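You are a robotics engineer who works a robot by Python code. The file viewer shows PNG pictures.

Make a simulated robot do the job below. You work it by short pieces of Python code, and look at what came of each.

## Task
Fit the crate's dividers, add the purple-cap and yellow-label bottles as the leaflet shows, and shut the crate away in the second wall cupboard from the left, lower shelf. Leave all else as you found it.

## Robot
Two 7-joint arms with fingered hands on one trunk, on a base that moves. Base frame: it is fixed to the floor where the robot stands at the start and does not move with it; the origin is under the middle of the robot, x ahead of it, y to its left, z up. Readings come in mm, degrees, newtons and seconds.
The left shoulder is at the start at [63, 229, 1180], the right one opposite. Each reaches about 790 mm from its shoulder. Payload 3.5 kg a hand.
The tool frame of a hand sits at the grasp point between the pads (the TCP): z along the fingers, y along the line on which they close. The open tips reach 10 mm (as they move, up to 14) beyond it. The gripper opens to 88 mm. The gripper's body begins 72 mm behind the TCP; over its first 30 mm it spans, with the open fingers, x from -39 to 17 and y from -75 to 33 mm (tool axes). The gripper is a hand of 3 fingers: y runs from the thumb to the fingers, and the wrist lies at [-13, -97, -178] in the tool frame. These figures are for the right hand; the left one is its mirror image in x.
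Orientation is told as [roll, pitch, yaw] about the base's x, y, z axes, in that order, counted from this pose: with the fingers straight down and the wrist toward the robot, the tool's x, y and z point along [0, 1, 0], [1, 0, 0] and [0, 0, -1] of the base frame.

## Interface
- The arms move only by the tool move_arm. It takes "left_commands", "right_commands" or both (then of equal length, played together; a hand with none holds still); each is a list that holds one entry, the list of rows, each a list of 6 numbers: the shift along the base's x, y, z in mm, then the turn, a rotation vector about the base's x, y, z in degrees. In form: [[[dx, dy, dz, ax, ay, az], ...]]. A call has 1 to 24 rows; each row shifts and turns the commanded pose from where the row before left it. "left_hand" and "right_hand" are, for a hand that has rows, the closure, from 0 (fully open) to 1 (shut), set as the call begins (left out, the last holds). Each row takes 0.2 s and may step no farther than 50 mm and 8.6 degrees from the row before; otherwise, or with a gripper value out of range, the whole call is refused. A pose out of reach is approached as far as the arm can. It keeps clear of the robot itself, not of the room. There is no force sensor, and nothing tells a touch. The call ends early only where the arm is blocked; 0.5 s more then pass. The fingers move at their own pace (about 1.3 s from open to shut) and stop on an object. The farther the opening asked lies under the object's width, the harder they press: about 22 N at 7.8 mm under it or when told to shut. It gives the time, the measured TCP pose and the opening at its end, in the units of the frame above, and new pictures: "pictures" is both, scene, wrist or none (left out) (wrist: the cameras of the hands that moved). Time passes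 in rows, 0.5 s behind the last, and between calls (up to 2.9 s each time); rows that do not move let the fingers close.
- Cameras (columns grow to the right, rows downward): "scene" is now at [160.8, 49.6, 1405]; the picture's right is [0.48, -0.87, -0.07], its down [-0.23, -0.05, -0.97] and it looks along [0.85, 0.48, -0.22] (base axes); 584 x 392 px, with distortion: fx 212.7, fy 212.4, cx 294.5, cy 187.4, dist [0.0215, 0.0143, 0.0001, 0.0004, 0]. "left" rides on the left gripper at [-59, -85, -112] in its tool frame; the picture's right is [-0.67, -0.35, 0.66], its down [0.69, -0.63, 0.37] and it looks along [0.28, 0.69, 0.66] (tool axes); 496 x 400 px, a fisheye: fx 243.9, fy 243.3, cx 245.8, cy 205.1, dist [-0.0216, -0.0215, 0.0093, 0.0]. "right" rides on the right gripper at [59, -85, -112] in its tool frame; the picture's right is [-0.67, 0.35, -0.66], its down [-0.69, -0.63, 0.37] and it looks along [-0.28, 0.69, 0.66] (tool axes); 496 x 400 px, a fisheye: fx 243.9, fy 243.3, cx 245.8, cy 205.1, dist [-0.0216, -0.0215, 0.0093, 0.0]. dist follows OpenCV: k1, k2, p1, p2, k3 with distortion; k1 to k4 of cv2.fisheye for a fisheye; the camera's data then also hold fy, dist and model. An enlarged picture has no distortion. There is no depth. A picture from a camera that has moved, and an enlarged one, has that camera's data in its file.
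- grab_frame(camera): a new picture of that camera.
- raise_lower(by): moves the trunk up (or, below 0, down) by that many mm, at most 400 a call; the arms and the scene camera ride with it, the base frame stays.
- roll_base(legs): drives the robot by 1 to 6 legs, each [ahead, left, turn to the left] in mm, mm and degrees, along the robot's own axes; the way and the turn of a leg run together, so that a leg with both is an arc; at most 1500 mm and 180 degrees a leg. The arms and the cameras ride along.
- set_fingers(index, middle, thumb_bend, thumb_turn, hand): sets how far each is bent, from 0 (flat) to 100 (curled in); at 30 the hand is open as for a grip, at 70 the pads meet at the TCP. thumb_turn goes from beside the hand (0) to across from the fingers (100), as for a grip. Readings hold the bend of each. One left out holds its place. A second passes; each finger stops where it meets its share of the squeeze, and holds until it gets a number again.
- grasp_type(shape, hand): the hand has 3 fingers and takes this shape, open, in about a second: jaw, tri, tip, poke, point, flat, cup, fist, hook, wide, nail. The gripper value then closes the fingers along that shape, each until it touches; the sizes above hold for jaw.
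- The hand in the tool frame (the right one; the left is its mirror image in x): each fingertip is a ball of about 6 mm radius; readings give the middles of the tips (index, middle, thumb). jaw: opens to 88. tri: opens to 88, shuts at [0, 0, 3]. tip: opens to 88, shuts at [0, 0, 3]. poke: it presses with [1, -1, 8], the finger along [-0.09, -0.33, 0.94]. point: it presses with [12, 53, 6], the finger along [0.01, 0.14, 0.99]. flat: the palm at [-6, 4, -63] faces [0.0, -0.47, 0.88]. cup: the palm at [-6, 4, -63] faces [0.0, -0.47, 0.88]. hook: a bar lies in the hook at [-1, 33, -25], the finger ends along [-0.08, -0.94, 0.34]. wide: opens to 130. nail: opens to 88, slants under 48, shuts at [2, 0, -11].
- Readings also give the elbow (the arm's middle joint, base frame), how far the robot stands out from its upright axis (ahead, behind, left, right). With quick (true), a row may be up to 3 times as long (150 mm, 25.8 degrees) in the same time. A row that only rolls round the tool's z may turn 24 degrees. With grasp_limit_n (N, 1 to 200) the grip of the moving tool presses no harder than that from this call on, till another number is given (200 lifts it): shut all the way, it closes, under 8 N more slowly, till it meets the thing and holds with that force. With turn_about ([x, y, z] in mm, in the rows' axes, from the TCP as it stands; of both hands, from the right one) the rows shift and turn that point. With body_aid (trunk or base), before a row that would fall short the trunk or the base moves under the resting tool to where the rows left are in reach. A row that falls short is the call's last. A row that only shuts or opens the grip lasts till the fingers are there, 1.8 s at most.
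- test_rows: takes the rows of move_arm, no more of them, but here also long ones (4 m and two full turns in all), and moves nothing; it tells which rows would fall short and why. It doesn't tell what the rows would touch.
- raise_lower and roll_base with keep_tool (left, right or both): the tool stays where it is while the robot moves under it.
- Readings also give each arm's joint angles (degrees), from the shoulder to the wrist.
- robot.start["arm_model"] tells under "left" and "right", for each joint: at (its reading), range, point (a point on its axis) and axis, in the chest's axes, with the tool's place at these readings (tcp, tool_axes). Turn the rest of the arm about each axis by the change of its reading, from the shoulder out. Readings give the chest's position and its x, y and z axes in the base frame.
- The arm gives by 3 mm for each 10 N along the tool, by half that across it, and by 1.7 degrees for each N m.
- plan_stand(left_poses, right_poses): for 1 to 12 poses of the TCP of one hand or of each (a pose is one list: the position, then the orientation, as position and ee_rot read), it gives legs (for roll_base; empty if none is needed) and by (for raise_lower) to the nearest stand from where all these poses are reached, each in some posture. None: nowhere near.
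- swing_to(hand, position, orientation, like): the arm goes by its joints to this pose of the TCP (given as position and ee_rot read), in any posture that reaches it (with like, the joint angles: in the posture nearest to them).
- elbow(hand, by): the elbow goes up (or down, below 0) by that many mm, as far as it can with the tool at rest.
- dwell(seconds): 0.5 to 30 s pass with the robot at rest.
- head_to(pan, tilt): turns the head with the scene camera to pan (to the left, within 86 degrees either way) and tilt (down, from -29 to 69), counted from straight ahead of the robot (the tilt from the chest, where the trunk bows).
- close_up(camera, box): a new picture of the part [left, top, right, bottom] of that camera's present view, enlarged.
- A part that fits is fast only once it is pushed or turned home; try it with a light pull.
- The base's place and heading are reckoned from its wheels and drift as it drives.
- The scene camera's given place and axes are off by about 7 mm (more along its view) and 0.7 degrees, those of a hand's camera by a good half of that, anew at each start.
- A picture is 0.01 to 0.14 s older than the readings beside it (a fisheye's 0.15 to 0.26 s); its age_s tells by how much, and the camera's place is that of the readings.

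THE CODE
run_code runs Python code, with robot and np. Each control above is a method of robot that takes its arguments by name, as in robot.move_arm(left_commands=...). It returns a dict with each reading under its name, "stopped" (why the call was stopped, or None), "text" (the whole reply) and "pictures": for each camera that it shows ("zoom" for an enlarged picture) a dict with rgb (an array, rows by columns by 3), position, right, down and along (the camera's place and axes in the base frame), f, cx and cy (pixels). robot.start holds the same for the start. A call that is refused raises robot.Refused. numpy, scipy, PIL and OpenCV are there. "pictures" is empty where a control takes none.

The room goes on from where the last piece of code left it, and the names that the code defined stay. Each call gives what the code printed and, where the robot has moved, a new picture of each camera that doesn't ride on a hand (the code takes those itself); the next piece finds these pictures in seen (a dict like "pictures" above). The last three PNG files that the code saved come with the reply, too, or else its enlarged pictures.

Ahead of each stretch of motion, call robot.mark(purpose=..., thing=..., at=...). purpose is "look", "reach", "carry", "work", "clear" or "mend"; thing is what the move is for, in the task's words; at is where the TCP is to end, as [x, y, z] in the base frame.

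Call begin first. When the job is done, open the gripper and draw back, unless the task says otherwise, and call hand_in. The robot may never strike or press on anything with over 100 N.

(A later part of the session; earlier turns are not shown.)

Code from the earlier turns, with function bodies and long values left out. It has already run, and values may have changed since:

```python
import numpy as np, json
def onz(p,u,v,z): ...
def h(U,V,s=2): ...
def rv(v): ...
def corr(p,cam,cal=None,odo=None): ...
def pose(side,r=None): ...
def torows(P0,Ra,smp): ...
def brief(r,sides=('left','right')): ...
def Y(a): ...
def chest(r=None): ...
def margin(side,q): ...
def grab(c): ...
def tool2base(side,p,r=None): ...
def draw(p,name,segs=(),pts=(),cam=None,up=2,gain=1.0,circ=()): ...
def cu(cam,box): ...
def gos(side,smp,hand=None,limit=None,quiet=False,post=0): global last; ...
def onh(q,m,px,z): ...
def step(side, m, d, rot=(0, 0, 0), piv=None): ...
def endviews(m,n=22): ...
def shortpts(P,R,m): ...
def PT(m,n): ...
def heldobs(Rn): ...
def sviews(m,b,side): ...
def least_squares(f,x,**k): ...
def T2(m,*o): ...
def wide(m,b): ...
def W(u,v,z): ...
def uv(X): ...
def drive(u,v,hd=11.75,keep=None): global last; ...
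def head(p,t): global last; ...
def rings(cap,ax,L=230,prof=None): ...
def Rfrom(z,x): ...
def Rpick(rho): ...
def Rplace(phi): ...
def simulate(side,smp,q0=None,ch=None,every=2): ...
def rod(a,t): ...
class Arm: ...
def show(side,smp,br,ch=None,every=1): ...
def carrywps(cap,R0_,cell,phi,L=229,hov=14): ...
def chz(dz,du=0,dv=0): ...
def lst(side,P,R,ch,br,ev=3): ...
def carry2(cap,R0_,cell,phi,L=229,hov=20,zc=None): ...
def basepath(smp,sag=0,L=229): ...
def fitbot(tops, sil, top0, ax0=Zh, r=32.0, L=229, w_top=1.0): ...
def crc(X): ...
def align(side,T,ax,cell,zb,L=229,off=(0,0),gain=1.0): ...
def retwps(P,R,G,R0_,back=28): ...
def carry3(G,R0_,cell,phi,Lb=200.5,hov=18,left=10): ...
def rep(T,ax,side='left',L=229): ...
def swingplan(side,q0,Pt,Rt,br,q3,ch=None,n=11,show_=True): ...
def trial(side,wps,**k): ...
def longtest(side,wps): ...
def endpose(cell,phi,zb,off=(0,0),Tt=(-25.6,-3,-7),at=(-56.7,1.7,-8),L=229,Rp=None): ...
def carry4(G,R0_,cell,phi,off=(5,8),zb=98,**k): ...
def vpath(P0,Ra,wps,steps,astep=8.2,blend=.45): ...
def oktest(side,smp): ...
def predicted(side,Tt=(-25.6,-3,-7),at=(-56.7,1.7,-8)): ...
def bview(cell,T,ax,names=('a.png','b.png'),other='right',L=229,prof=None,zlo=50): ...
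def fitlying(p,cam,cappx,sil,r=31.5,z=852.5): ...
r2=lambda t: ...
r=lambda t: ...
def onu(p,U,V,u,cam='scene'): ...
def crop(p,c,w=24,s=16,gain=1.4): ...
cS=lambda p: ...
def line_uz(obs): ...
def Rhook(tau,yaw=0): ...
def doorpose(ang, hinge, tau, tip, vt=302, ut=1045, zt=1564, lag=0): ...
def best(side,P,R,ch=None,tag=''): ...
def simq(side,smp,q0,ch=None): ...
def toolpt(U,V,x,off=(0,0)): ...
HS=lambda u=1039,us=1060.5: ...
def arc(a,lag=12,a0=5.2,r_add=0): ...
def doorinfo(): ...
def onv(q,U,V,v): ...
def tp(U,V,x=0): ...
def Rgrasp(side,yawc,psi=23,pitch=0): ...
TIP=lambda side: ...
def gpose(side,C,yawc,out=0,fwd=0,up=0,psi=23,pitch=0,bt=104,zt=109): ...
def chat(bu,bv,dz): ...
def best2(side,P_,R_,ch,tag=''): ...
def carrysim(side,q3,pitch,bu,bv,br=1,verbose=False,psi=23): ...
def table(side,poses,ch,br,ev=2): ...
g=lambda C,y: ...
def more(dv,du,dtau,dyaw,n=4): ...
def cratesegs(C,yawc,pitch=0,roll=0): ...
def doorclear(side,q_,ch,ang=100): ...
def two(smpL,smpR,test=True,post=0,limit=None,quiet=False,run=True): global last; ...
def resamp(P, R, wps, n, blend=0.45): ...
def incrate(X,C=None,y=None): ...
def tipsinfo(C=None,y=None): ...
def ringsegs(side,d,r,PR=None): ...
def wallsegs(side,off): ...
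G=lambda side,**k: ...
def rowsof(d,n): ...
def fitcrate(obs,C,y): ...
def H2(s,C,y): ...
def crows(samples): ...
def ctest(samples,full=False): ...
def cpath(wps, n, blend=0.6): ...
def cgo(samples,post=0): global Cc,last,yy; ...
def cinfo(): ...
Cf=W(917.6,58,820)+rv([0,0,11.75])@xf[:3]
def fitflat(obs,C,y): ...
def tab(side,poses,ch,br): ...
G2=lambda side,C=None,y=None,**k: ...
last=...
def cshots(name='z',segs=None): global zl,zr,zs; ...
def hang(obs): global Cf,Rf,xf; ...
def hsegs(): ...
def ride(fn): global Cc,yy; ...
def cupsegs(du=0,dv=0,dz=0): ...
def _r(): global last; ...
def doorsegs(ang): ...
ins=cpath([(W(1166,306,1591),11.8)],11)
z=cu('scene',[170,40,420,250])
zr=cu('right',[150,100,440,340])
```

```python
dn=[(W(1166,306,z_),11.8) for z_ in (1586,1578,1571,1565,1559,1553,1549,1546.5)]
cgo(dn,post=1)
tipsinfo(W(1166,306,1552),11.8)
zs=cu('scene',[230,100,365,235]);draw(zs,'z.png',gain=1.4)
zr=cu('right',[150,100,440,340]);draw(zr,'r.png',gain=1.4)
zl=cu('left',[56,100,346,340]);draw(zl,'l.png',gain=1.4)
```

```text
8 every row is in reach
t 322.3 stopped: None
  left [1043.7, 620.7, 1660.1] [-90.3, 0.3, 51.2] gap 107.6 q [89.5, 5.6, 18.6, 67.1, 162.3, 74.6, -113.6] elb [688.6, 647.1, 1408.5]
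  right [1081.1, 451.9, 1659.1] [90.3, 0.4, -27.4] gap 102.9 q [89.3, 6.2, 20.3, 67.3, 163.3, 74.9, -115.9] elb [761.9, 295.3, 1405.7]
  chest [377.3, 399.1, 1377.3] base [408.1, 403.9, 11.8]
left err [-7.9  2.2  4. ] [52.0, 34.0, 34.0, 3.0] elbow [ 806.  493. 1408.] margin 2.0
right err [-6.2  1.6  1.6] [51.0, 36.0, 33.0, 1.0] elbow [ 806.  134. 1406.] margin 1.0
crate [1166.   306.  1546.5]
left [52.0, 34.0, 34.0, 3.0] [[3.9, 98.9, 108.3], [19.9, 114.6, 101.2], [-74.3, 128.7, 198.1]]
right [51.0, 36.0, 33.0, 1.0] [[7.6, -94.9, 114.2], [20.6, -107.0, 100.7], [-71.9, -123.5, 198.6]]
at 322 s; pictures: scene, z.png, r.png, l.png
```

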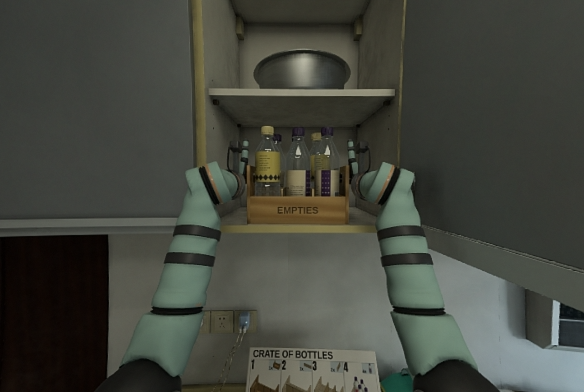

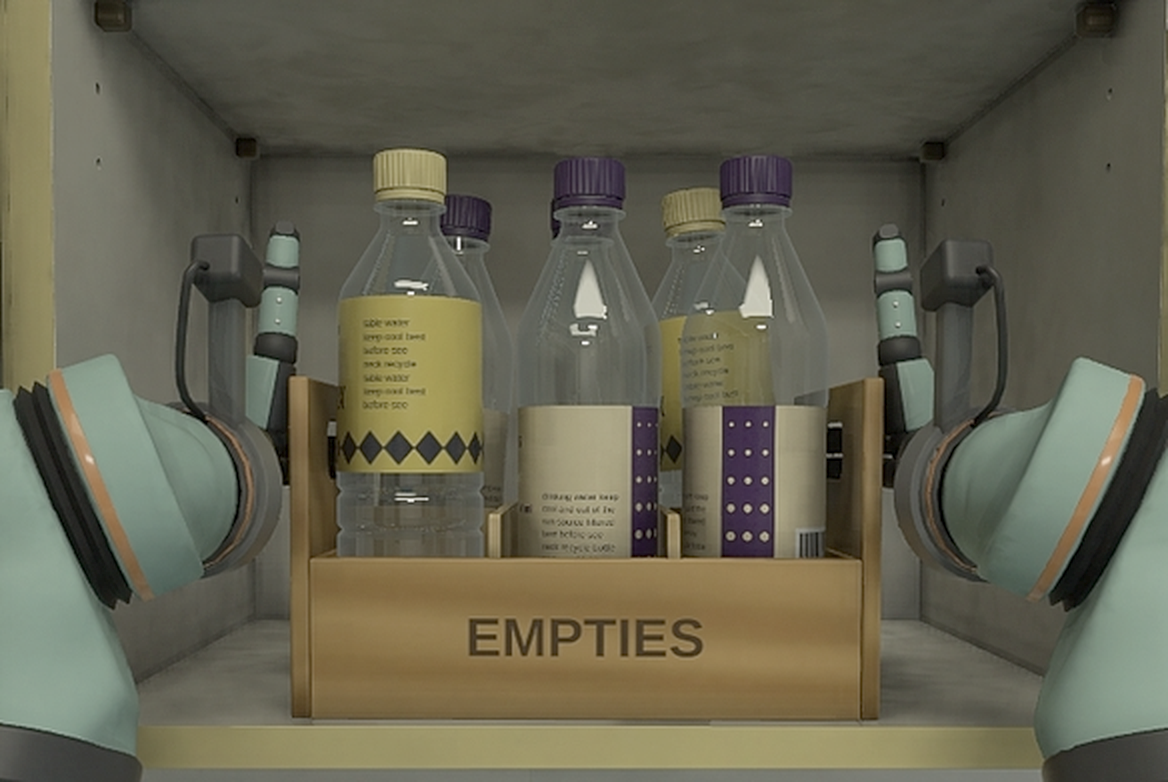

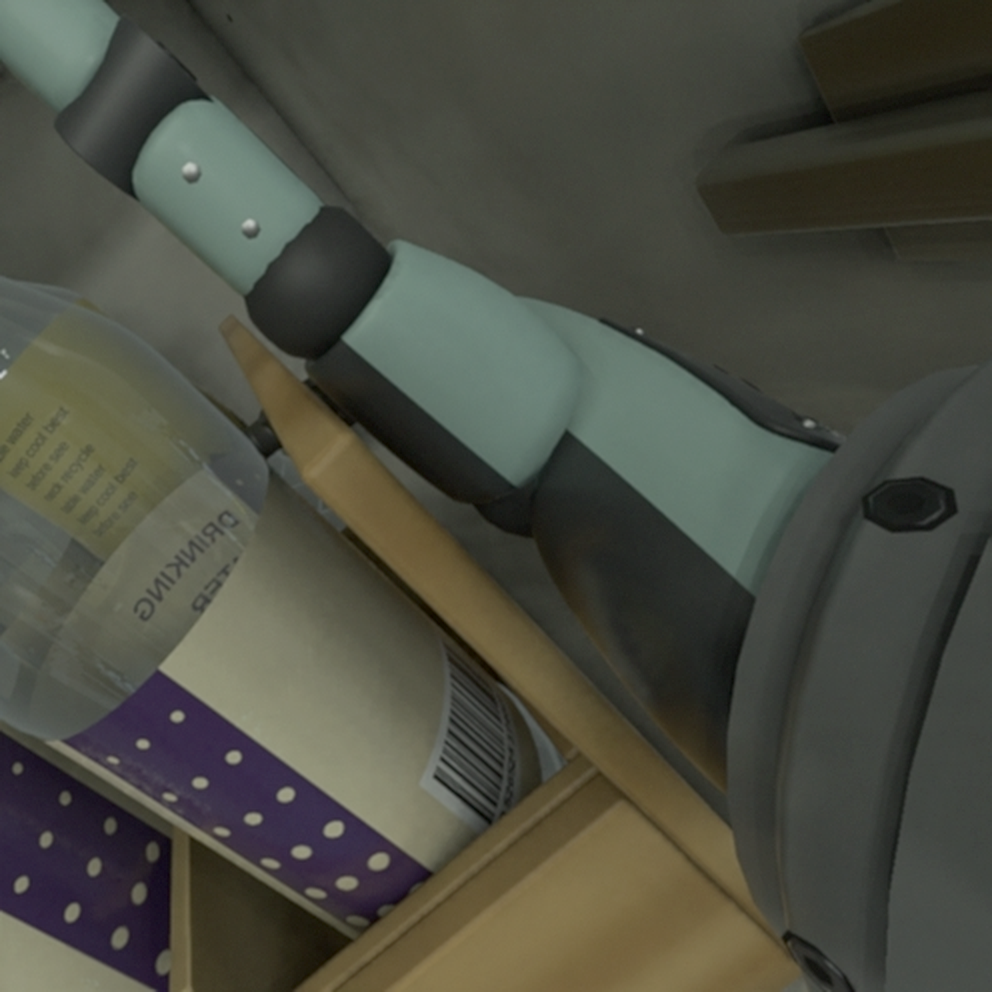

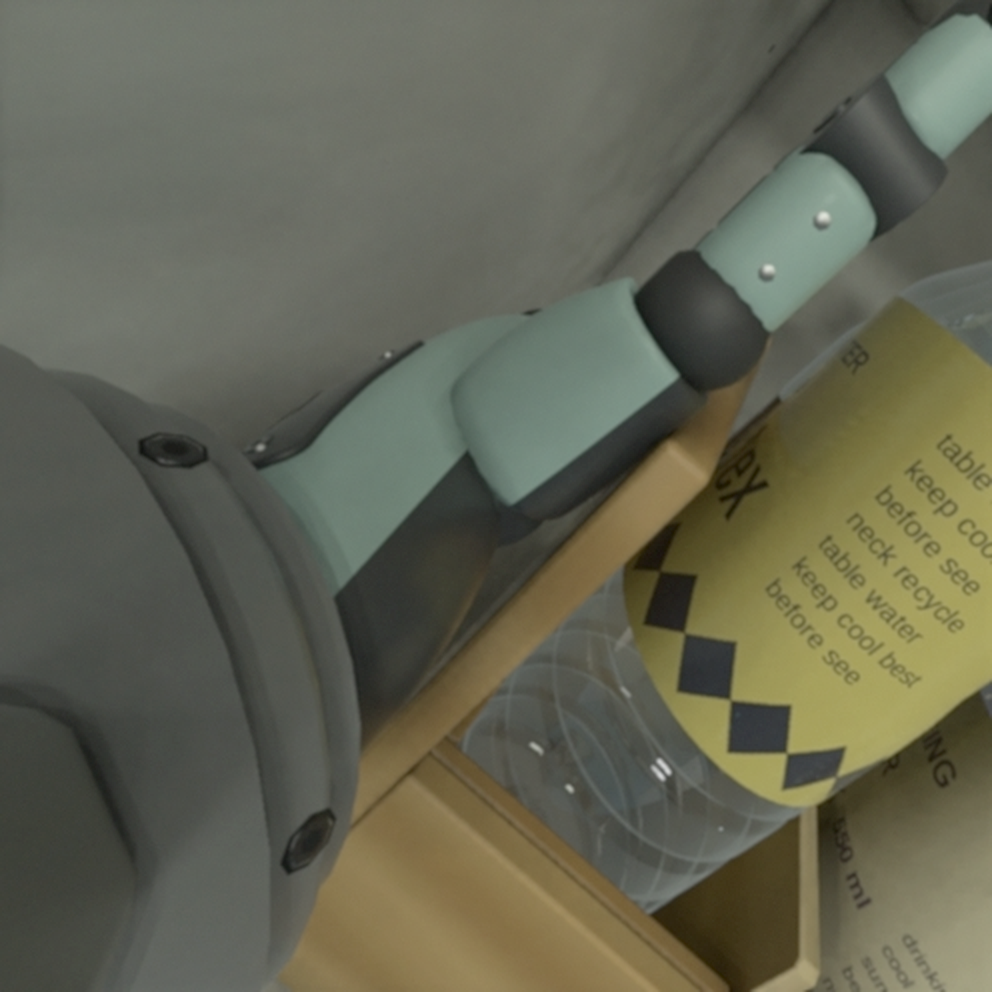

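```python
obs=[(zs,'scene',(-80.6,-120,139.2),(882,378),1),(zs,'scene',(-80.6,120,139.2),(289,377),1),(zs,'scene',(-80.6,-112.4,65.1),(862,562),1),(zs,'scene',(-80.6,112.4,65.1),(311,560),1),
     (zs,'scene',(-80.6,-120,0),(879,719),1),(zs,'scene',(-80.6,120,0),(292,717),1),
     (zr,'right',(-80.6,-120,139.2),(352,427),.3),(zr,'right',(80.6,-120,139.2),(236,316),.5),(zr,'right',(-80.6,-112.4,65.1),(620,793),.3)]
hang(obs);print(uv(Cf).round(1))
C2,y2=fitflat(obs,W(1160,308,1552),11.8);print(uv(C2).round(1),y2)
pz=corr(zs,'scene');print('shelf front',[uv(onz(pz,*h(U,V),1552)).round(1) for U,V in ((200,726),(950,729))],'crate foot',[uv(onz(pz,*h(U,V),1552)).round(1) for U,V in ((292,717),(879,719))])
tipsinfo(C2,y2);print(last['left_fingertips'],last['right_fingertips'])
```

```text
da,db,dz,yaw,pitch,roll [-11.6   3.2   5.3  -0.4   0.4  -0.1] sd [1.1 0.6 0.7 0.5 0.5 0.1] res [ 0.   0.4  0.7  0.2 -0.4 -0.3 -0.6 -0.3 -0.5  0.6  0.1  0.4 -0.7 -0.8 -0.4 -0.4  1.1 -0. ]
left [[14.2, 95.6, 108.7], [30.1, 111.4, 101.7]]
right [[19.0, -98.2, 114.4], [32.2, -110.1, 101.1]]
[1154.4  309.2 1551.8]
[-4.9  1.4 -0.3] res [ 0.1  0.9  0.7  0.4 -0.5  0.1 -0.5 -0.  -0.8  0.9  0.2  0.4 -0.2 -0.5 -0.8 -0.7  1.  -0.2]
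[1155.1  309.4 1552. ] 11.514897664236448
shelf front [array([1059.2,  462.9, 1552. ]), array([1059.3,  164.5, 1552. ])] crate foot [array([1076.7,  430.2, 1552. ]), array([1077.5,  188.2, 1552. ])]
left [52.0, 34.0, 34.0, 3.0] [[14.3, 95.6, 108.3], [30.2, 111.3, 101.2], [-64.0, 125.0, 198.1]]
right [51.0, 36.0, 33.0, 1.0] [[18.9, -98.2, 114.2], [32.0, -110.2, 100.7], [-60.4, -127.2, 198.6]]
[[-0.3, 22.9, 6.2], [6.7, 45.2, 4.2], [-90.2, -19.1, -66.0]] [[7.2, 25.0, 6.0], [-6.1, 42.8, 4.8], [91.7, -19.1, -65.9]]
at 322 s; pictures: none, as the robot has not moved
```

```python
robot.mark(purpose='clear',thing='crate',at=[float(x) for x in pose('left')[0]+W(-210,12,0)])
Ry=rv([0,0,y2])
def off(side,lst):
    s=1 if side=='left' else -1;P_,R_=pose(side);return [(P_+Ry@np.array([a,s*b,z_]),R_) for a,b,z_ in lst]
lst=[(-2,4,0),(-9,8,0),(-18,11,0),(-24,12,0)]
if two(off('left',lst),off('right',lst)):
    tipsinfo(C2,y2)
    for side in ('left','right'):
        last=robot.set_fingers(index=14,middle=14,hand=side)
    tipsinfo(C2,y2)
zs=cu('scene',[230,100,365,235]);draw(zs,'z.png',segs=cratesegs(C2,y2),cam='scene',gain=1.4)
zr=cu('right',[150,100,440,340]);draw(zr,'r.png',gain=1.4)
zl=cu('left',[56,100,346,340]);draw(zl,'l.png',gain=1.4)
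```

```text
4 every row is in reach
left fingertips at the last pose, as now bent (base frame): [[1039.0, 642.0, 1657.0], [1051.0, 661.0, 1650.0], [957.0, 656.0, 1748.0]]
right fingertips at the last pose, as now bent (base frame): [[1085.0, 430.0, 1664.0], [1101.0, 421.0, 1651.0], [1014.0, 385.0, 1748.0]]
t 323.6 stopped: None
  left [1020.2, 628.8, 1657.9] [-90.2, 1.0, 51.3] gap 107.6 q [86.6, 6.4, 16.9, 75.5, 160.8, 82.3, -114.9] elb [688.8, 655.2, 1391.7]
  right [1060.9, 436.6, 1658.9] [90.3, 0.4, -27.3] gap 100.6 q [86.3, 7.0, 18.6, 75.9, 162.3, 82.4, -117.4] elb [766.4, 286.8, 1392.9]
  chest [377.3, 401.0, 1377.8] base [408.1, 404.0, 11.8]
left [52.0, 34.0, 34.0, 3.0] [[-7.1, 108.3, 105.8], [9.2, 124.8, 95.4], [-86.1, 138.2, 195.7]]
right [54.0, 35.0, 33.0, 1.0] [[-8.1, -106.4, 114.9], [10.1, -122.2, 100.8], [-83.1, -138.2, 198.4]]
left [18.0, 14.0, 34.0, 3.0] [[16.6, 141.7, 111.2], [25.6, 146.8, 96.1], [-85.9, 137.7, 195.7]]
right [19.0, 14.0, 33.0, 1.0] [[19.9, -142.9, 112.1], [28.1, -146.5, 95.9], [-82.0, -140.0, 198.0]]
at 326 s; pictures: scene, z.png, r.png, l.png
```

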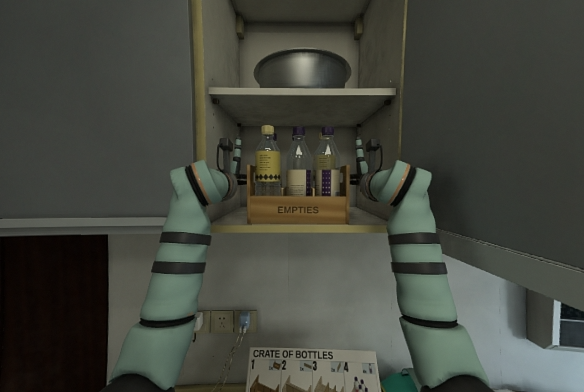

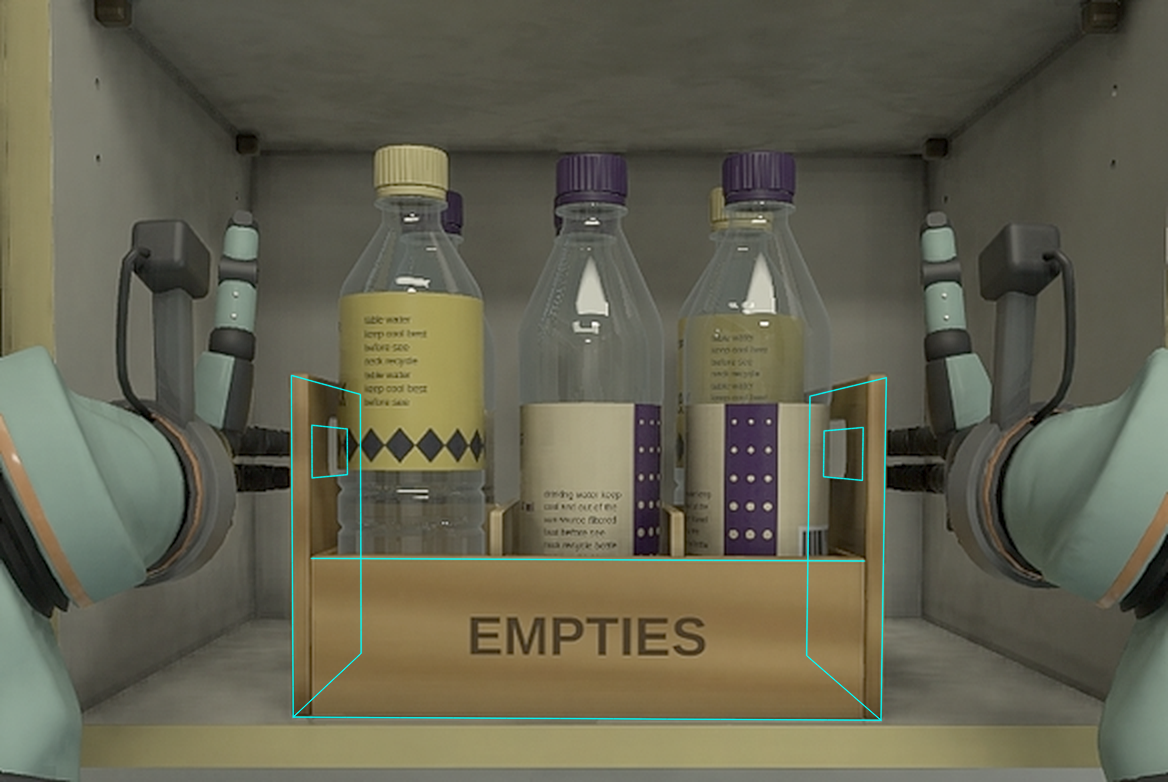

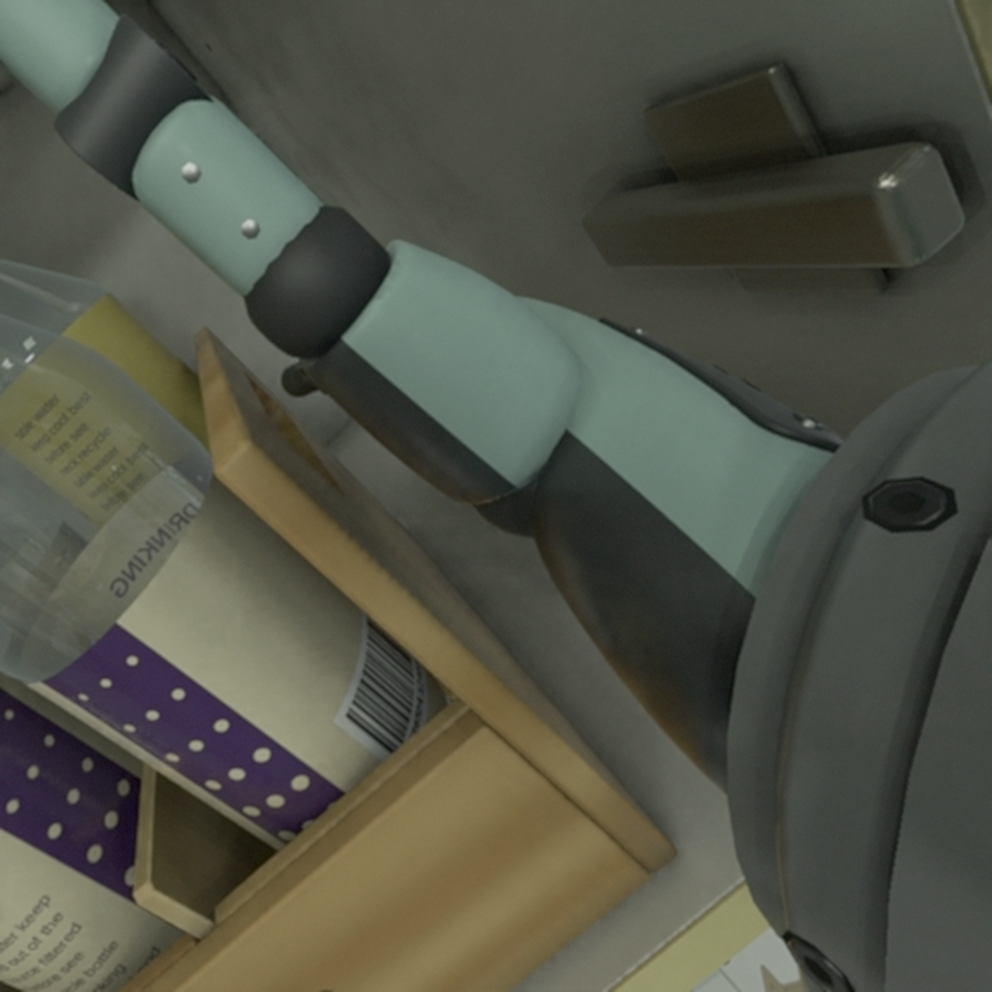

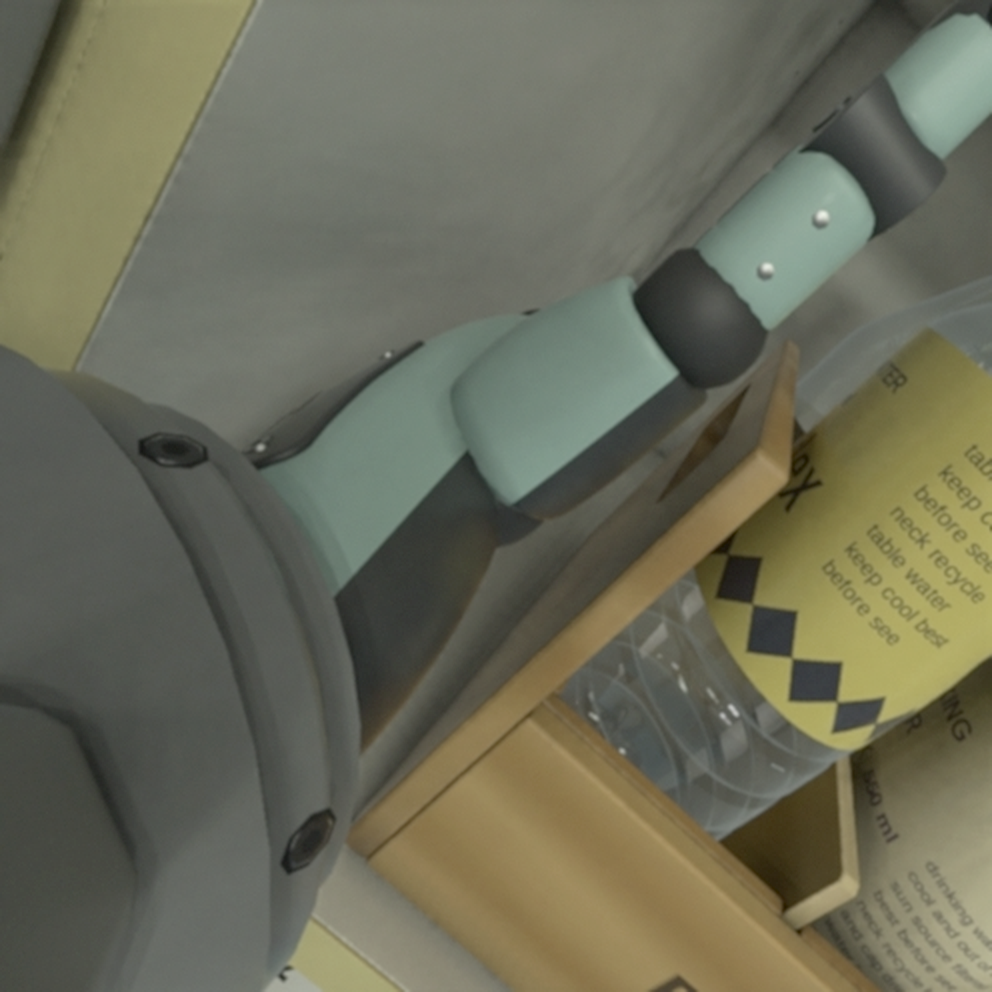

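```python
tipR=np.array(last['right_fingertips'][0],float);print(tipR,last['right_fingertips'])
tipR=np.array([5.,71.,-3.])
def dpt(ang,r,o,z_):
    e=np.array([-np.sin(np.radians(ang)),np.cos(np.radians(ang))]);n=np.array([e[1],-e[0]]);return W(*(np.array([1048,69])+e*r+n*o),z_)
def Rpush(pitch,yaw): return rv([0,0,11.75+yaw])@rv([0,-pitch,0])@Rgrasp('right',0,14)
def tp(X,R_): return (X-R_@tipR,R_)
def closeplan(pitch,yaw,r,P0_,R0_,yaw1=None,pitch1=None):
    yaw1=yaw if yaw1 is None else yaw1;pitch1=pitch if pitch1 is None else pitch1
    X0_=P0_+R0_@tipR;u0=uv(X0_);Rp=Rpush(pitch,yaw)
    w1=[tp(W(985,u0[1],u0[2]),R0_),tp(W(900,u0[1]+5,1560),Rpush(pitch*.45,yaw*.3)),tp(W(850,130,1490),Rp),tp(dpt(100,r,-50,1490),Rp),tp(dpt(100,r,-45,1588),Rp)]
    w2=[tp(dpt(a,r,-15,1588),Rpush(pitch1+(pitch-pitch1)*a/100,yaw1+(yaw-yaw1)*a/100)) for a in np.linspace(100,0,17)]
    return w1,w2
qR=np.array(last['right_joint angles'])
for bu,bv in ((390,312),(400,340)):
  ch=chat(bu,bv,0);sh=W(bu-482,bv-312.4,0);P0_,R0_=pose('right');P0_=P0_+sh
  for pitch,yaw,r in ((45,20,260),(45,20,300),(30,30,260),(60,15,260),(60,0,280),(35,20,230)):
    w1,w2=closeplan(pitch,yaw,r,P0_,R0_)
    s1=vpath(P0_,R0_,w1,[40]);Q,E=simq('right',s1+w2,qR,ch)
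    print((bu,bv),pitch,yaw,r,'e',E.max().round(1),'m',round(min(margin('right',x) for x in Q[2:])),'dq',np.abs(np.diff(Q,axis=0)).max().round(0),'door',round(min(doorclear('right',x,ch) for x in Q[:len(s1)+1])),Q[len(s1)].round(0),Q[-1].round(0))
```

```text
[ 6.6 63.4 -4.9] [[6.6, 63.4, -4.9], [-9.5, 72.3, -2.7], [91.7, -19.1, -65.9]]
(390, 312) 45 20 260 e 32.4 m 0 dq 92.0 door 84 [ 11.  49.  24. 126. 139. -14.  24.] [ 74.  25. -48.  72.  83.  34.  38.]
(390, 312) 45 20 300 e 39.3 m 0 dq 92.0 door 84 [  3.  49.  31. 132. 140. -14.  27.] [ 65. -13.   7.  66. 126. -18. -33.]
(390, 312) 30 30 260 e 92.7 m 0 dq 98.0 door 77 [  73.    6.   69.  136.  164.  162. -172.] [ 70.  29. -36.  82. 146.   9.  -4.]
(390, 312) 60 15 260 e 0.6 m 0 dq 55.0 door 84 [ 22.  24.  25. 121. 136. -28.   9.] [ 77.  13. -45.  48.  47.  55.  52.]
(390, 312) 60 0 280 e 0.1 m 0 dq 20.0 door 84 [ 16.  30.  20. 130. 135.  -7. -10.] [ 79.   7. -46.  44.  57.  58.  28.]
(390, 312) 35 20 230 e 93.0 m 0 dq 86.0 door 71 [  74.   -3.   67.  139.  164.  144. -172.] [ 64.  24. -29.  84. 138.  15. -14.]
(400, 340) 45 20 260 e 57.5 m 0 dq 102.0 door 110 [  9.  47.  30. 124. 141. -21.  27.] [ 70.  29. -45.  79.  85.  32.  37.]
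(400, 340) 45 20 300 e 162.8 m 0 dq 101.0 door 110 [  3.  46.  37. 130. 141. -23.  33.] [-66. 147.  81. 106. 134.  36.  35.]
(400, 340) 30 30 260 e 98.4 m 0 dq 103.0 door 87 [  73.   10.   72.  135.  164.  164. -172.] [ 67.  34. -35.  87. 154.   9. -10.]
(400, 340) 60 15 260 e 0.6 m 0 dq 42.0 door 110 [ 21.  25.  30. 120. 139. -33.  13.] [ 72.  18. -43.  58.  48.  51.  51.]
(400, 340) 60 0 280 e 0.1 m 0 dq 21.0 door 110 [ 14.  30.  26. 129. 136. -12.  -5.] [ 74.  12. -43.  56.  59.  54.  25.]
(400, 340) 35 20 230 e 97.3 m 0 dq 93.0 door 68 [  74.    2.   69.  137.  164.  148. -172.] [ 62.  29. -30.  89. 141.  16. -14.]
at 326 s; pictures: none, as the robot has not moved
```

```python
import itertools,time
res=[];t0=time.time()
def closeplan(pitch,yaw,r,P0_,R0_,yaw1=None,pitch1=None,zlow=1490):
    yaw1=yaw if yaw1 is None else yaw1;pitch1=pitch if pitch1 is None else pitch1
    X0_=P0_+R0_@tipR;u0=uv(X0_);Rp=Rpush(pitch,yaw)
    w1=[tp(W(990,u0[1],u0[2]),Rpush(pitch*.25,0)),tp(W(915,u0[1]+5,1560),Rpush(pitch*.75,yaw*.3)),tp(W(880,130,zlow),Rp),tp(dpt(100,r,-50,zlow),Rp),tp(dpt(100,r,-42,1588),Rp)]
    w2=[tp(dpt(a,r,-15,1588),Rpush(pitch1+(pitch-pitch1)*a/100,yaw1+(yaw-yaw1)*a/100)) for a in np.linspace(100,0,17)]
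    return w1,w2
for bu,pitch,yaw,r in itertools.product((385,),(45,55,65,75),(-10,5,20),(190,240)):
    ch=chat(bu,312,0);sh=W(bu-482,0,0);P0_,R0_=pose('right');P0_=P0_+sh
    w1,w2=closeplan(pitch,yaw,r,P0_,R0_)
    s1=vpath(P0_,R0_,w1,[40]);Q,E=simq('right',s1+w2,qR,ch)
    print(bu,pitch,yaw,r,'e',E.max().round(1),'m',round(min(margin('right',x) for x in Q[4:])),'dq',np.abs(np.diff(Q,axis=0)).max().round(0),'minq6',np.abs(Q[:,5]).min().round(0),Q[len(s1)].round(0),Q[-1].round(0))
print(time.time()-t0)
```

```text
385 45 -10 190 e 0.1 m 0 dq 15.0 minq6 6.0 [ 26.  46.   2. 126. 144.  29. -37.] [ 66.  18. -34.  76.  97.  45. -15.]
385 45 -10 240 e 0.1 m 0 dq 14.0 minq6 9.0 [ 17.  52.   7. 135. 145.  34. -34.] [ 73.  14. -41.  69.  96.  52. -13.]
385 45 5 190 e 0.9 m 0 dq 43.0 minq6 1.0 [ 22.  53.   5. 121. 136.  11.  -2.] [ 66.  26. -38.  79.  96.  35.   9.]
385 45 5 240 e 0.7 m 0 dq 40.0 minq6 0.0 [ 12.  57.  13. 130. 139.  14.  -1.] [ 72.  21. -44.  74.  96.  41.   8.]
385 45 20 190 e 1.0 m 0 dq 73.0 minq6 2.0 [ 24.  43.  15. 114. 133. -19.  23.] [ 68.  32. -42.  77.  75.  29.  50.]
385 45 20 240 e 0.9 m 0 dq 74.0 minq6 2.0 [ 15.  47.  20. 123. 135. -15.  25.] [ 72.  27. -47.  73.  80.  33.  42.]
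385 55 -10 190 e 1.8 m 0 dq 30.0 minq6 0.0 [ 27.  30.   8. 118. 132.   6. -28.] [ 67.  14. -32.  65.  67.  45.  10.]
385 55 -10 240 e 1.8 m 0 dq 35.0 minq6 1.0 [ 20.  36.  10. 128. 135.  13. -28.] [ 73.  10. -39.  57.  70.  53.   7.]
385 55 5 190 e 1.5 m 0 dq 65.0 minq6 1.0 [ 27.  30.  14. 114. 132. -12.  -5.] [ 67.  20. -35.  67.  60.  40.  36.]
385 55 5 240 e 3.6 m 0 dq 65.0 minq6 1.0 [ 19.  35.  16. 124. 133.  -6.  -3.] [ 73.  16. -42.  60.  65.  46.  30.]
385 55 20 190 e 3.9 m 0 dq 81.0 minq6 4.0 [ 30.  25.  21. 108. 136. -33.  12.] [ 64.  -8.  21.  63. 134. -42. -30.]
385 55 20 240 e 6.6 m 0 dq 78.0 minq6 2.0 [ 23.  29.  23. 118. 137. -28.  16.] [ 74.  21. -46.  58.  52.  46.  58.]
385 65 -10 190 e 1.2 m 0 dq 45.0 minq6 10.0 [ 34.  10.  22. 109. 132. -24. -28.] [ 73. -16.  38.  48. 152. -52. -83.]
385 65 -10 240 e 0.8 m 0 dq 41.0 minq6 4.0 [ 26.  16.  20. 120. 131. -16. -25.] [ 79. -17.  39.  36. 161. -57. -93.]
385 65 5 190 e 1.2 m 0 dq 58.0 minq6 13.0 [ 35.  11.  26. 106. 135. -36. -10.] [ 72. -12.  34.  48. 149. -55. -61.]
385 65 5 240 e 1.5 m 0 dq 64.0 minq6 22.0 [ 24.  73. -18. 116.  66.  58.  43.] [ 81.  12. -54.  38.  51.  67.  41.]
385 65 20 190 e 1.0 m 0 dq 68.0 minq6 6.0 [ 38.  11.  30. 101. 141. -50.   5.] [ 73.  -9.  34.  43. 148. -64. -42.]
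385 65 20 240 e 1.2 m 0 dq 70.0 minq6 14.0 [ 32.  12.  30. 112. 139. -45.  11.] [ 78. -10.  35.  33. 153. -67. -51.]
385 75 -10 190 e 3.8 m 0 dq 55.0 minq6 10.0 [ 42.   2.  33.  98. 142. -47. -34.] [ 87.  -4.  55.  12. 156. -83. -85.]
385 75 -10 240 e 13.9 m 0 dq 55.0 minq6 5.0 [ 35.   4.  30. 110. 140. -40. -30.] [ 88.  -7.  50.  11. 161. -78. -92.]
385 75 5 190 e 6.3 m 0 dq 64.0 minq6 9.0 [ 44.   3.  35.  96. 144. -56. -17.] [ 86.  -2.  53.  12. 155. -86. -67.]
385 75 5 240 e 15.5 m 0 dq 64.0 minq6 4.0 [ 36.   4.  33. 107. 143. -49. -13.] [ 88.  -6.  48.  11. 159. -81. -75.]
385 75 20 190 e 11.0 m 0 dq 72.0 minq6 2.0 [ 46.   3.  38.  92. 148. -65.  -1.] [ 86.  -1.  53.  11. 153. -89. -50.]
385 75 20 240 e 19.6 m 0 dq 72.0 minq6 7.0 [ 39.   4.  36. 104. 147. -59.   3.] [ 87.  -5.  46.  11. 158. -84. -57.]
45.48082876205444
at 326 s; pictures: none, as the robot has not moved
```

```python
tipR=np.array([5.,49.5,2.5])
HP={'idx':((5,49.5,2.5),6),'mid':((-9,50,3),6),'pip':((6,45,-33),8),'mcp':((8,24,-65),11),'mcp2':((-14,24,-65),11),'thb':((0,-50,1),7),'thb2':((2,-35,-45),11),'thb0':((4,-12,-80),16),'cam':((62,-88,-118),22),'ring':((-13,-56,-124),38),'wr':((-13,-97,-178),46)}
def ddoor(X,ang):
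    X=uv(X);e=np.array([-np.sin(np.radians(ang)),np.cos(np.radians(ang))]);n=np.array([e[1],-e[0]]);r_=X[:2]-[1048,69];s_=r_@e;o=r_@n
    a=np.linalg.norm([max(s_-470,0,-s_),max(o-11,0,-12-o),max(1557-X[2],0)]);b=np.linalg.norm([max(s_-470,0,-s_),max(o-11,0,8-o),max(1535-X[2],0)]);return min(a,b)
def hclear(smp,angs,skip=()):
    out={}
    for (P_,R_),a in zip(smp,angs):
        for k,(x,rad) in HP.items():
            if k not in skip: out[k]=min(out.get(k,999),ddoor(P_+R_@np.array(x,float),a)-rad)
    return {k:int(v) for k,v in out.items() if v<25}
def closeplan(P0_,R0_,pl,yl,pitch,yaw,r,pitch1,yaw1,zlow=1470,zc=1584):
    u0=uv(P0_+R0_@tipR)
    w1=[tp(W(985,u0[1]+10,u0[2]-10),Rpush(pl*.2,0)),tp(W(930,u0[1]+10,1540),Rpush(pl*.8,yl*.5)),tp(W(890,125,zlow),Rpush(pl,yl)),tp(dpt(100,r,-45,zlow),Rpush(pl,yl)),tp(dpt(100,r,-42,zc),Rpush(pitch,yaw))]
    w2=[tp(dpt(a,r,-15.5,zc),Rpush(pitch1+(pitch-pitch1)*a/100,yaw1+(yaw-yaw1)*a/100)) for a in np.linspace(100,0,17)]
    return w1,w2
for bu in (380,):
  for pl,yl,pitch,yaw,r,p1,yw1 in ((25,-15,42,-10,240,42,-10),(25,-20,45,-15,240,40,-10),(20,-10,40,-5,240,35,-5),(28,-20,45,-10,220,40,-15),(15,-15,40,-12,260,35,-15)):
    ch=chat(bu,312,0);sh=W(bu-482,0,0);P0_,R0_=pose('right');P0_=P0_+sh
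    w1,w2=closeplan(P0_,R0_,pl,yl,pitch,yaw,r,p1,yw1)
    s1=vpath(P0_,R0_,w1,[40]);Q,E=simq('right',s1+w2,qR,ch)
    print(pl,yl,pitch,yaw,r,'e',E.max().round(1),'m',round(min(margin('right',x) for x in Q[2:])),'dq',np.abs(np.diff(Q,axis=0)).max().round(0),'minq6',np.abs(Q[:,5]).min().round(0),Q[len(s1)].round(0),Q[-1].round(0))
    print('    ',hclear(s1,[100]*len(s1)),hclear(w2,np.linspace(100,0,17)))
```

```text
25 -15 42 -10 240 e 0.0 m 2 dq 12.0 minq6 33.0 [ 17.  54.  11. 133. 155.  33. -39.] [ 73.  16. -40.  71. 103.  51. -17.]
     {'idx': 23, 'thb': 17, 'thb2': 9, 'cam': 8} {'idx': -2, 'mid': -6, 'pip': 11, 'mcp': 13, 'thb': 0, 'thb2': 6, 'thb0': 12, 'cam': 9}
25 -20 45 -15 240 e 0.0 m 1 dq 12.0 minq6 34.0 [ 20.  48.   9. 133. 150.  34. -45.] [ 71.  14. -36.  73. 106.  49. -22.]
     {'idx': 23, 'thb': 19, 'thb2': 10, 'cam': 19} {'idx': -2, 'mid': -6, 'pip': 9, 'mcp': 11, 'thb': 0, 'thb2': 8, 'thb0': 11, 'cam': 16}
20 -10 40 -5 240 e 0.1 m 0 dq 19.0 minq6 30.0 [ 14.  64.  11. 132. 151.  30. -21.] [ 74.  22. -43.  78. 121.  52. -23.]
     {'idx': 24, 'thb': 14, 'thb2': 10, 'cam': 4} {'idx': -2, 'mid': -6, 'pip': 14, 'mcp': 16, 'thb': -4, 'thb2': 3, 'thb0': 16, 'cam': 2}
28 -20 45 -10 220 e 0.0 m 6 dq 12.0 minq6 27.0 [ 21.  49.   8. 128. 150.  27. -37.] [ 71.  15. -36.  74. 105.  53. -27.]
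     {'idx': 24, 'thb': 17, 'thb2': 12, 'cam': 17} {'idx': -2, 'mid': -6, 'pip': 12, 'mcp': 15, 'thb': 0, 'thb2': 8, 'thb0': 16, 'cam': 16}
15 -15 40 -12 260 e 188.4 m 0 dq 81.0 minq6 43.0 [-42. 110.  43. 134. 117.  75.  14.] [-66. 147.  84. 106. 160.  43.  -0.]
     {'idx': 23, 'thb': 18, 'thb2': 5, 'cam': 3} {'idx': -2, 'mid': -6, 'pip': 10, 'mcp': 10, 'thb': -3, 'thb2': 2, 'thb0': 8, 'cam': 0}
at 326 s; pictures: none, as the robot has not moved
```

```python
robot.mark(purpose='clear',thing='crate',at=[float(x) for x in pose('left')[0]+W(-102,0,0)])
drive(380,312,hd=last['robot x, y, heading'][2])
w1,w2=closeplan(*pose('right'),28,-20,47,-10,220,42,-15,zlow=1470,zc=1576)
sR=vpath(*pose('right'),w1,[36,42,45,40,35])
PL,RL=pose('left');uL=uv(PL)
wL=[(W(985,uL[1],uL[2]-5),RL),(W(925,uL[1]+25,1520),rv([0,0,11.75])@rv([0,-12,0])@Rgrasp('left',0,18)),(W(870,520,1280),Rgrasp('left',11.75,23))]
sL=resamp(PL,RL,wL,len(sR))
print(len(sR),hclear(sR,[100]*len(sR)),hclear(w2,np.linspace(100,0,17)))
print([uv(P_+R_@tipR).round(0).tolist() for P_,R_ in sR])
two(sL,sR,run=False)
longtest('right',w1+w2[::2])
zs=cu('scene',[230,100,365,235]);draw(zs,'z.png',segs=cratesegs(C2,y2)+cupsegs()[:4],cam='scene',gain=1.4)
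```

```text
t 328.0 stopped: None
  left [910.4, 603.6, 1661.9] [-90.3, 0.6, 51.0] gap 119.0 q [86.6, 6.4, 16.8, 75.7, 160.8, 82.4, -114.9] elb [588.7, 630.8, 1393.2]
  right [950.3, 411.1, 1662.9] [90.5, 0.4, -27.5] gap 119.0 q [86.3, 7.1, 18.5, 76.0, 162.2, 82.9, -117.3] elb [663.2, 264.3, 1393.0]
  chest [269.2, 378.3, 1378.0] base [302.5, 390.8, 11.5]
  base uv [375.7 321.    0. ] 11.5 [701.0, 252.0, 309.0, 308.0]
15 {'idx': 24, 'thb': 22, 'thb2': 22} {'idx': -2, 'mid': -6, 'pip': 12, 'mcp': 22, 'thb': 10, 'thb2': 19, 'thb0': 24}
[[1037.0, 182.0, 1665.0], [1002.0, 187.0, 1660.0], [976.0, 189.0, 1639.0], [960.0, 189.0, 1603.0], [943.0, 189.0, 1567.0], [926.0, 181.0, 1532.0], [908.0, 153.0, 1501.0], [891.0, 124.0, 1474.0], [876.0, 88.0, 1470.0], [863.0, 50.0, 1470.0], [849.0, 13.0, 1470.0], [840.0, -12.0, 1482.0], [839.0, -12.0, 1519.0], [839.0, -11.0, 1557.0], [839.0, -11.0, 1576.0]]
15 every row is in reach
left fingertips at the last pose, as now bent (base frame): [[782.0, 750.0, 1283.0], [789.0, 752.0, 1267.0], [688.0, 703.0, 1367.0]]
right fingertips at the last pose, as now bent (base frame): [[836.0, 141.0, 1579.0], [852.0, 143.0, 1572.0], [704.0, 147.0, 1561.0]]
14 every row is in reach
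at 328 s; pictures: scene, z.png
```

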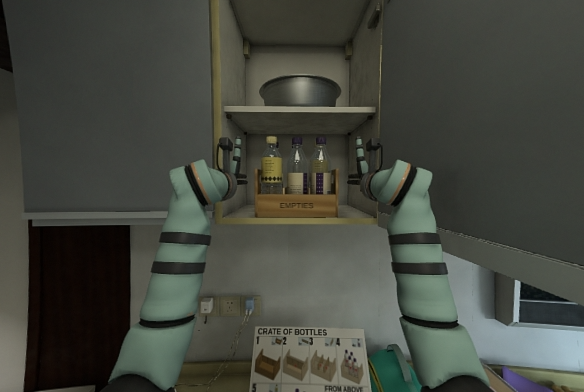

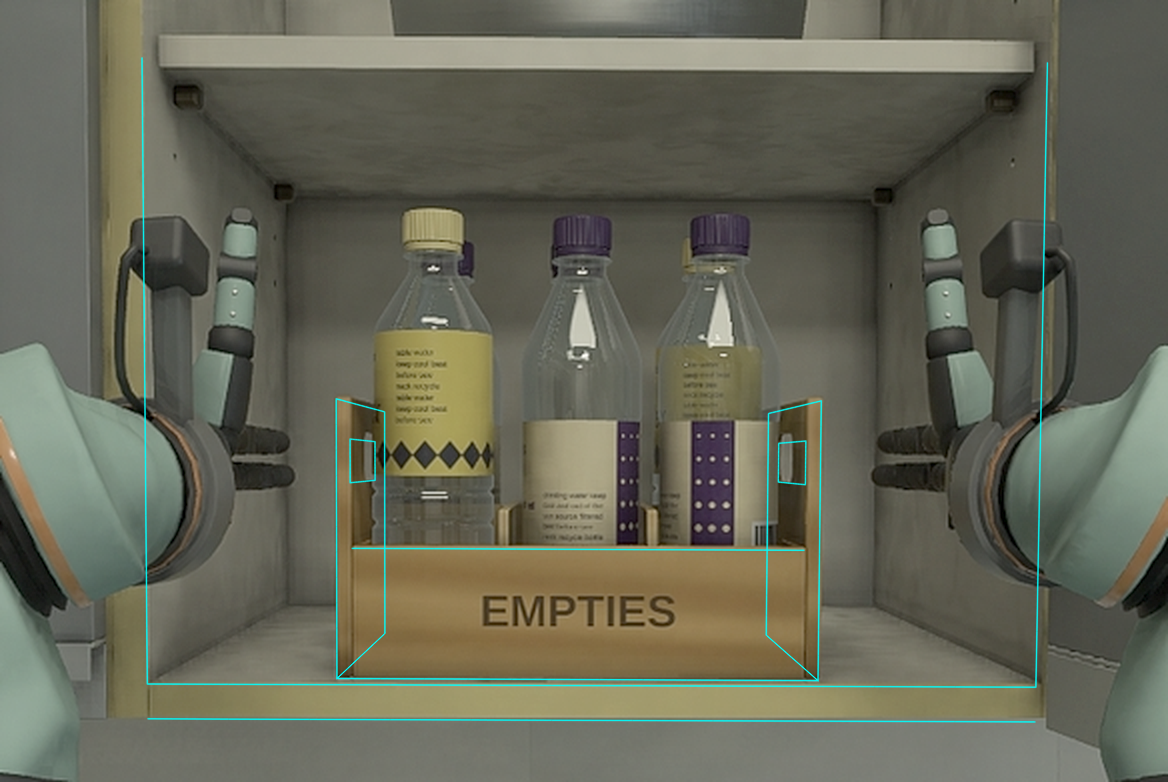

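```python
sRa=vpath(*pose('right'),w1[:4],[36,42,45,40])
sLa=resamp(PL,RL,wL,len(sRa))
rl=torows(*pose('left'),sLa);rr=torows(*pose('right'),sRa)
print(len(rl),np.linalg.norm(np.array(rl)[:,:3],axis=1).max(),np.linalg.norm(np.array(rr)[:,3:],axis=1).max())
t=robot.test_rows(left_commands=[rl],right_commands=[rr])['text'];print(t.split('\n')[0])
if t.startswith('every'):
    robot.mark(purpose='reach',thing='door of the second wall cupboard',at=[float(x) for x in w1[-1][0]])
    last=robot.move_arm(left_commands=[rl],right_commands=[rr],left_hand=0,right_hand=0);brief(last)
    print(last['left_bend'],last['right_bend'],last['right_fingertips'])
    pr=grab('right');dsg=[(dpt(100,0,-11.5,1557),dpt(100,470,-11.5,1557)),(dpt(100,0,11,1535),dpt(100,470,11,1535)),(dpt(100,0,-11.5,1575),dpt(100,470,-11.5,1575))]
    draw(pr,'r.png',segs=dsg,cam='right',gain=1.3)
```

```text
13 36.93148181430038 5.576110920704501
every row is in reach
t 331.7 stopped: None
  left [752.6, 687.5, 1277.4] [-89.9, 0.2, 59.9] gap 87.9 q [8.2, 21.1, -6.8, 127.9, 163.5, 51.9, -79.7] elb [316.2, 737.3, 1104.4]
  right [805.0, 191.9, 1442.4] [108.3, -20.9, -50.9] gap 85.1 q [11.1, 36.8, 3.9, 136.6, 149.8, 45.6, -60.4] elb [479.6, -7.1, 1147.1]
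  chest [275.8, 379.2, 1378.2] base [303.0, 390.9, 11.5]
[30.0, 30.0, 30.0, 97.0] [32.0, 30.0, 30.0, 97.0] [[4.4, 49.2, 1.2], [-8.7, 49.3, 4.4], [1.1, -51.1, 1.3]]
at 332 s; pictures: scene, r.png
```

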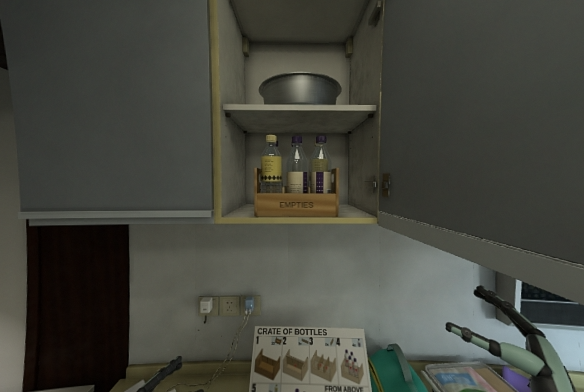

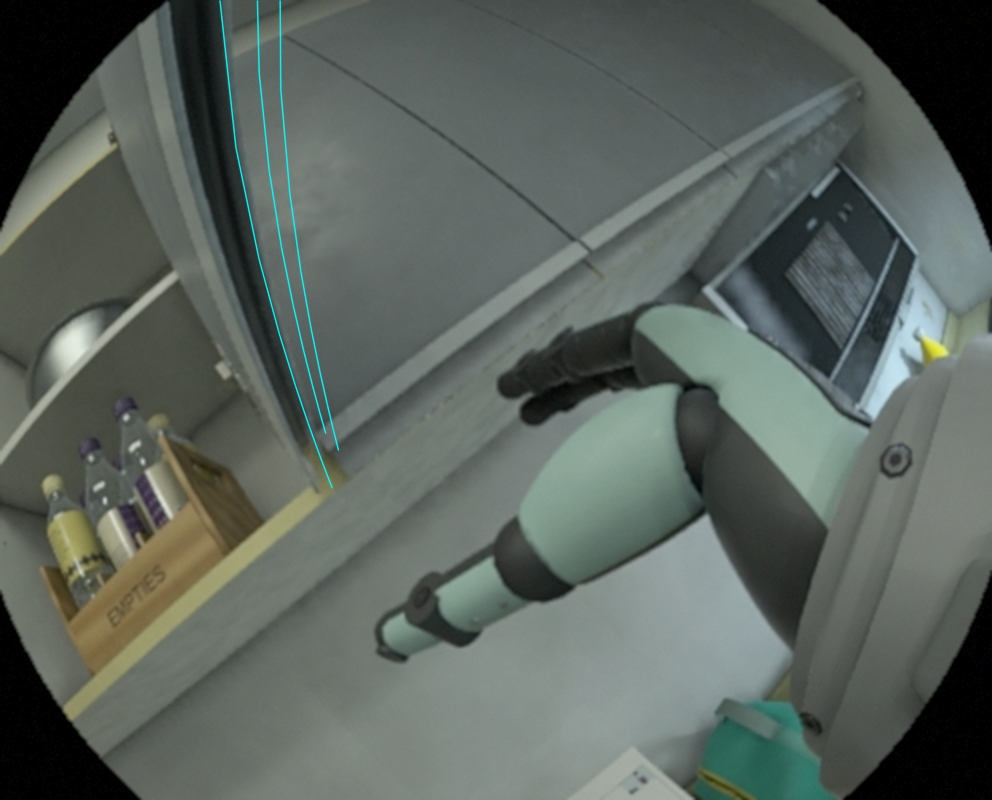

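```python
def arcp(a,o=-18,r=220): return tp(dpt(a,r,o,1576),Rpush(42+5*min(a,100)/100,-15+5*min(a,100)/100))
rise=vpath(*pose('right'),[tp(dpt(100,220,-40,1576),Rpush(47,-10))],[36])
angs=[102,99,96,92,87,81,74,67,60,53,46,39,32,25,19,14,10,7.5]
arc_=[arcp(a) for a in angs]
print(len(rise),hclear(rise,[100]*len(rise)),hclear(arc_,angs))
robot.mark(purpose='work',thing='door of the second wall cupboard',at=[float(x) for x in arcp(0)[0]])
if oktest('right',rise+arc_):
    gos('right',rise+arc_)
    print(last['right_bend'],[uv(tool2base('right',t)).round(1) for t in last['right_fingertips']])
    p=grab('scene');draw(p,'s.png',segs=HS(1036,1057),cam='scene',gain=1.3)
    pr=grab('right');draw(pr,'r.png',segs=HS(1036,1057),cam='right',gain=1.3)
```

```text
4 {'idx': 22, 'thb': 23, 'thb2': 21} {'idx': 0, 'mid': -6, 'pip': 13, 'mcp': 22, 'thb': 10, 'thb2': 19, 'thb0': 24}
22 every row is in reach
t 337.1 stopped: None
  right [896.5, 512.8, 1546.5] [119.9, -31.7, -50.6] gap 88.0 q [62.7, 12.1, -29.6, 83.7, 102.1, 48.5, -32.9] elb [646.9, 220.1, 1268.2]
  chest [276.3, 381.1, 1379.2] base [303.0, 390.9, 11.5]
[30.0, 30.0, 29.0, 97.0] [array([ 999.5,  283.9, 1576.1]), array([1010.1,  283.6, 1567.9]), array([ 962.1,  359. , 1521. ])]
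at 337 s; pictures: scene, s.png, r.png
```

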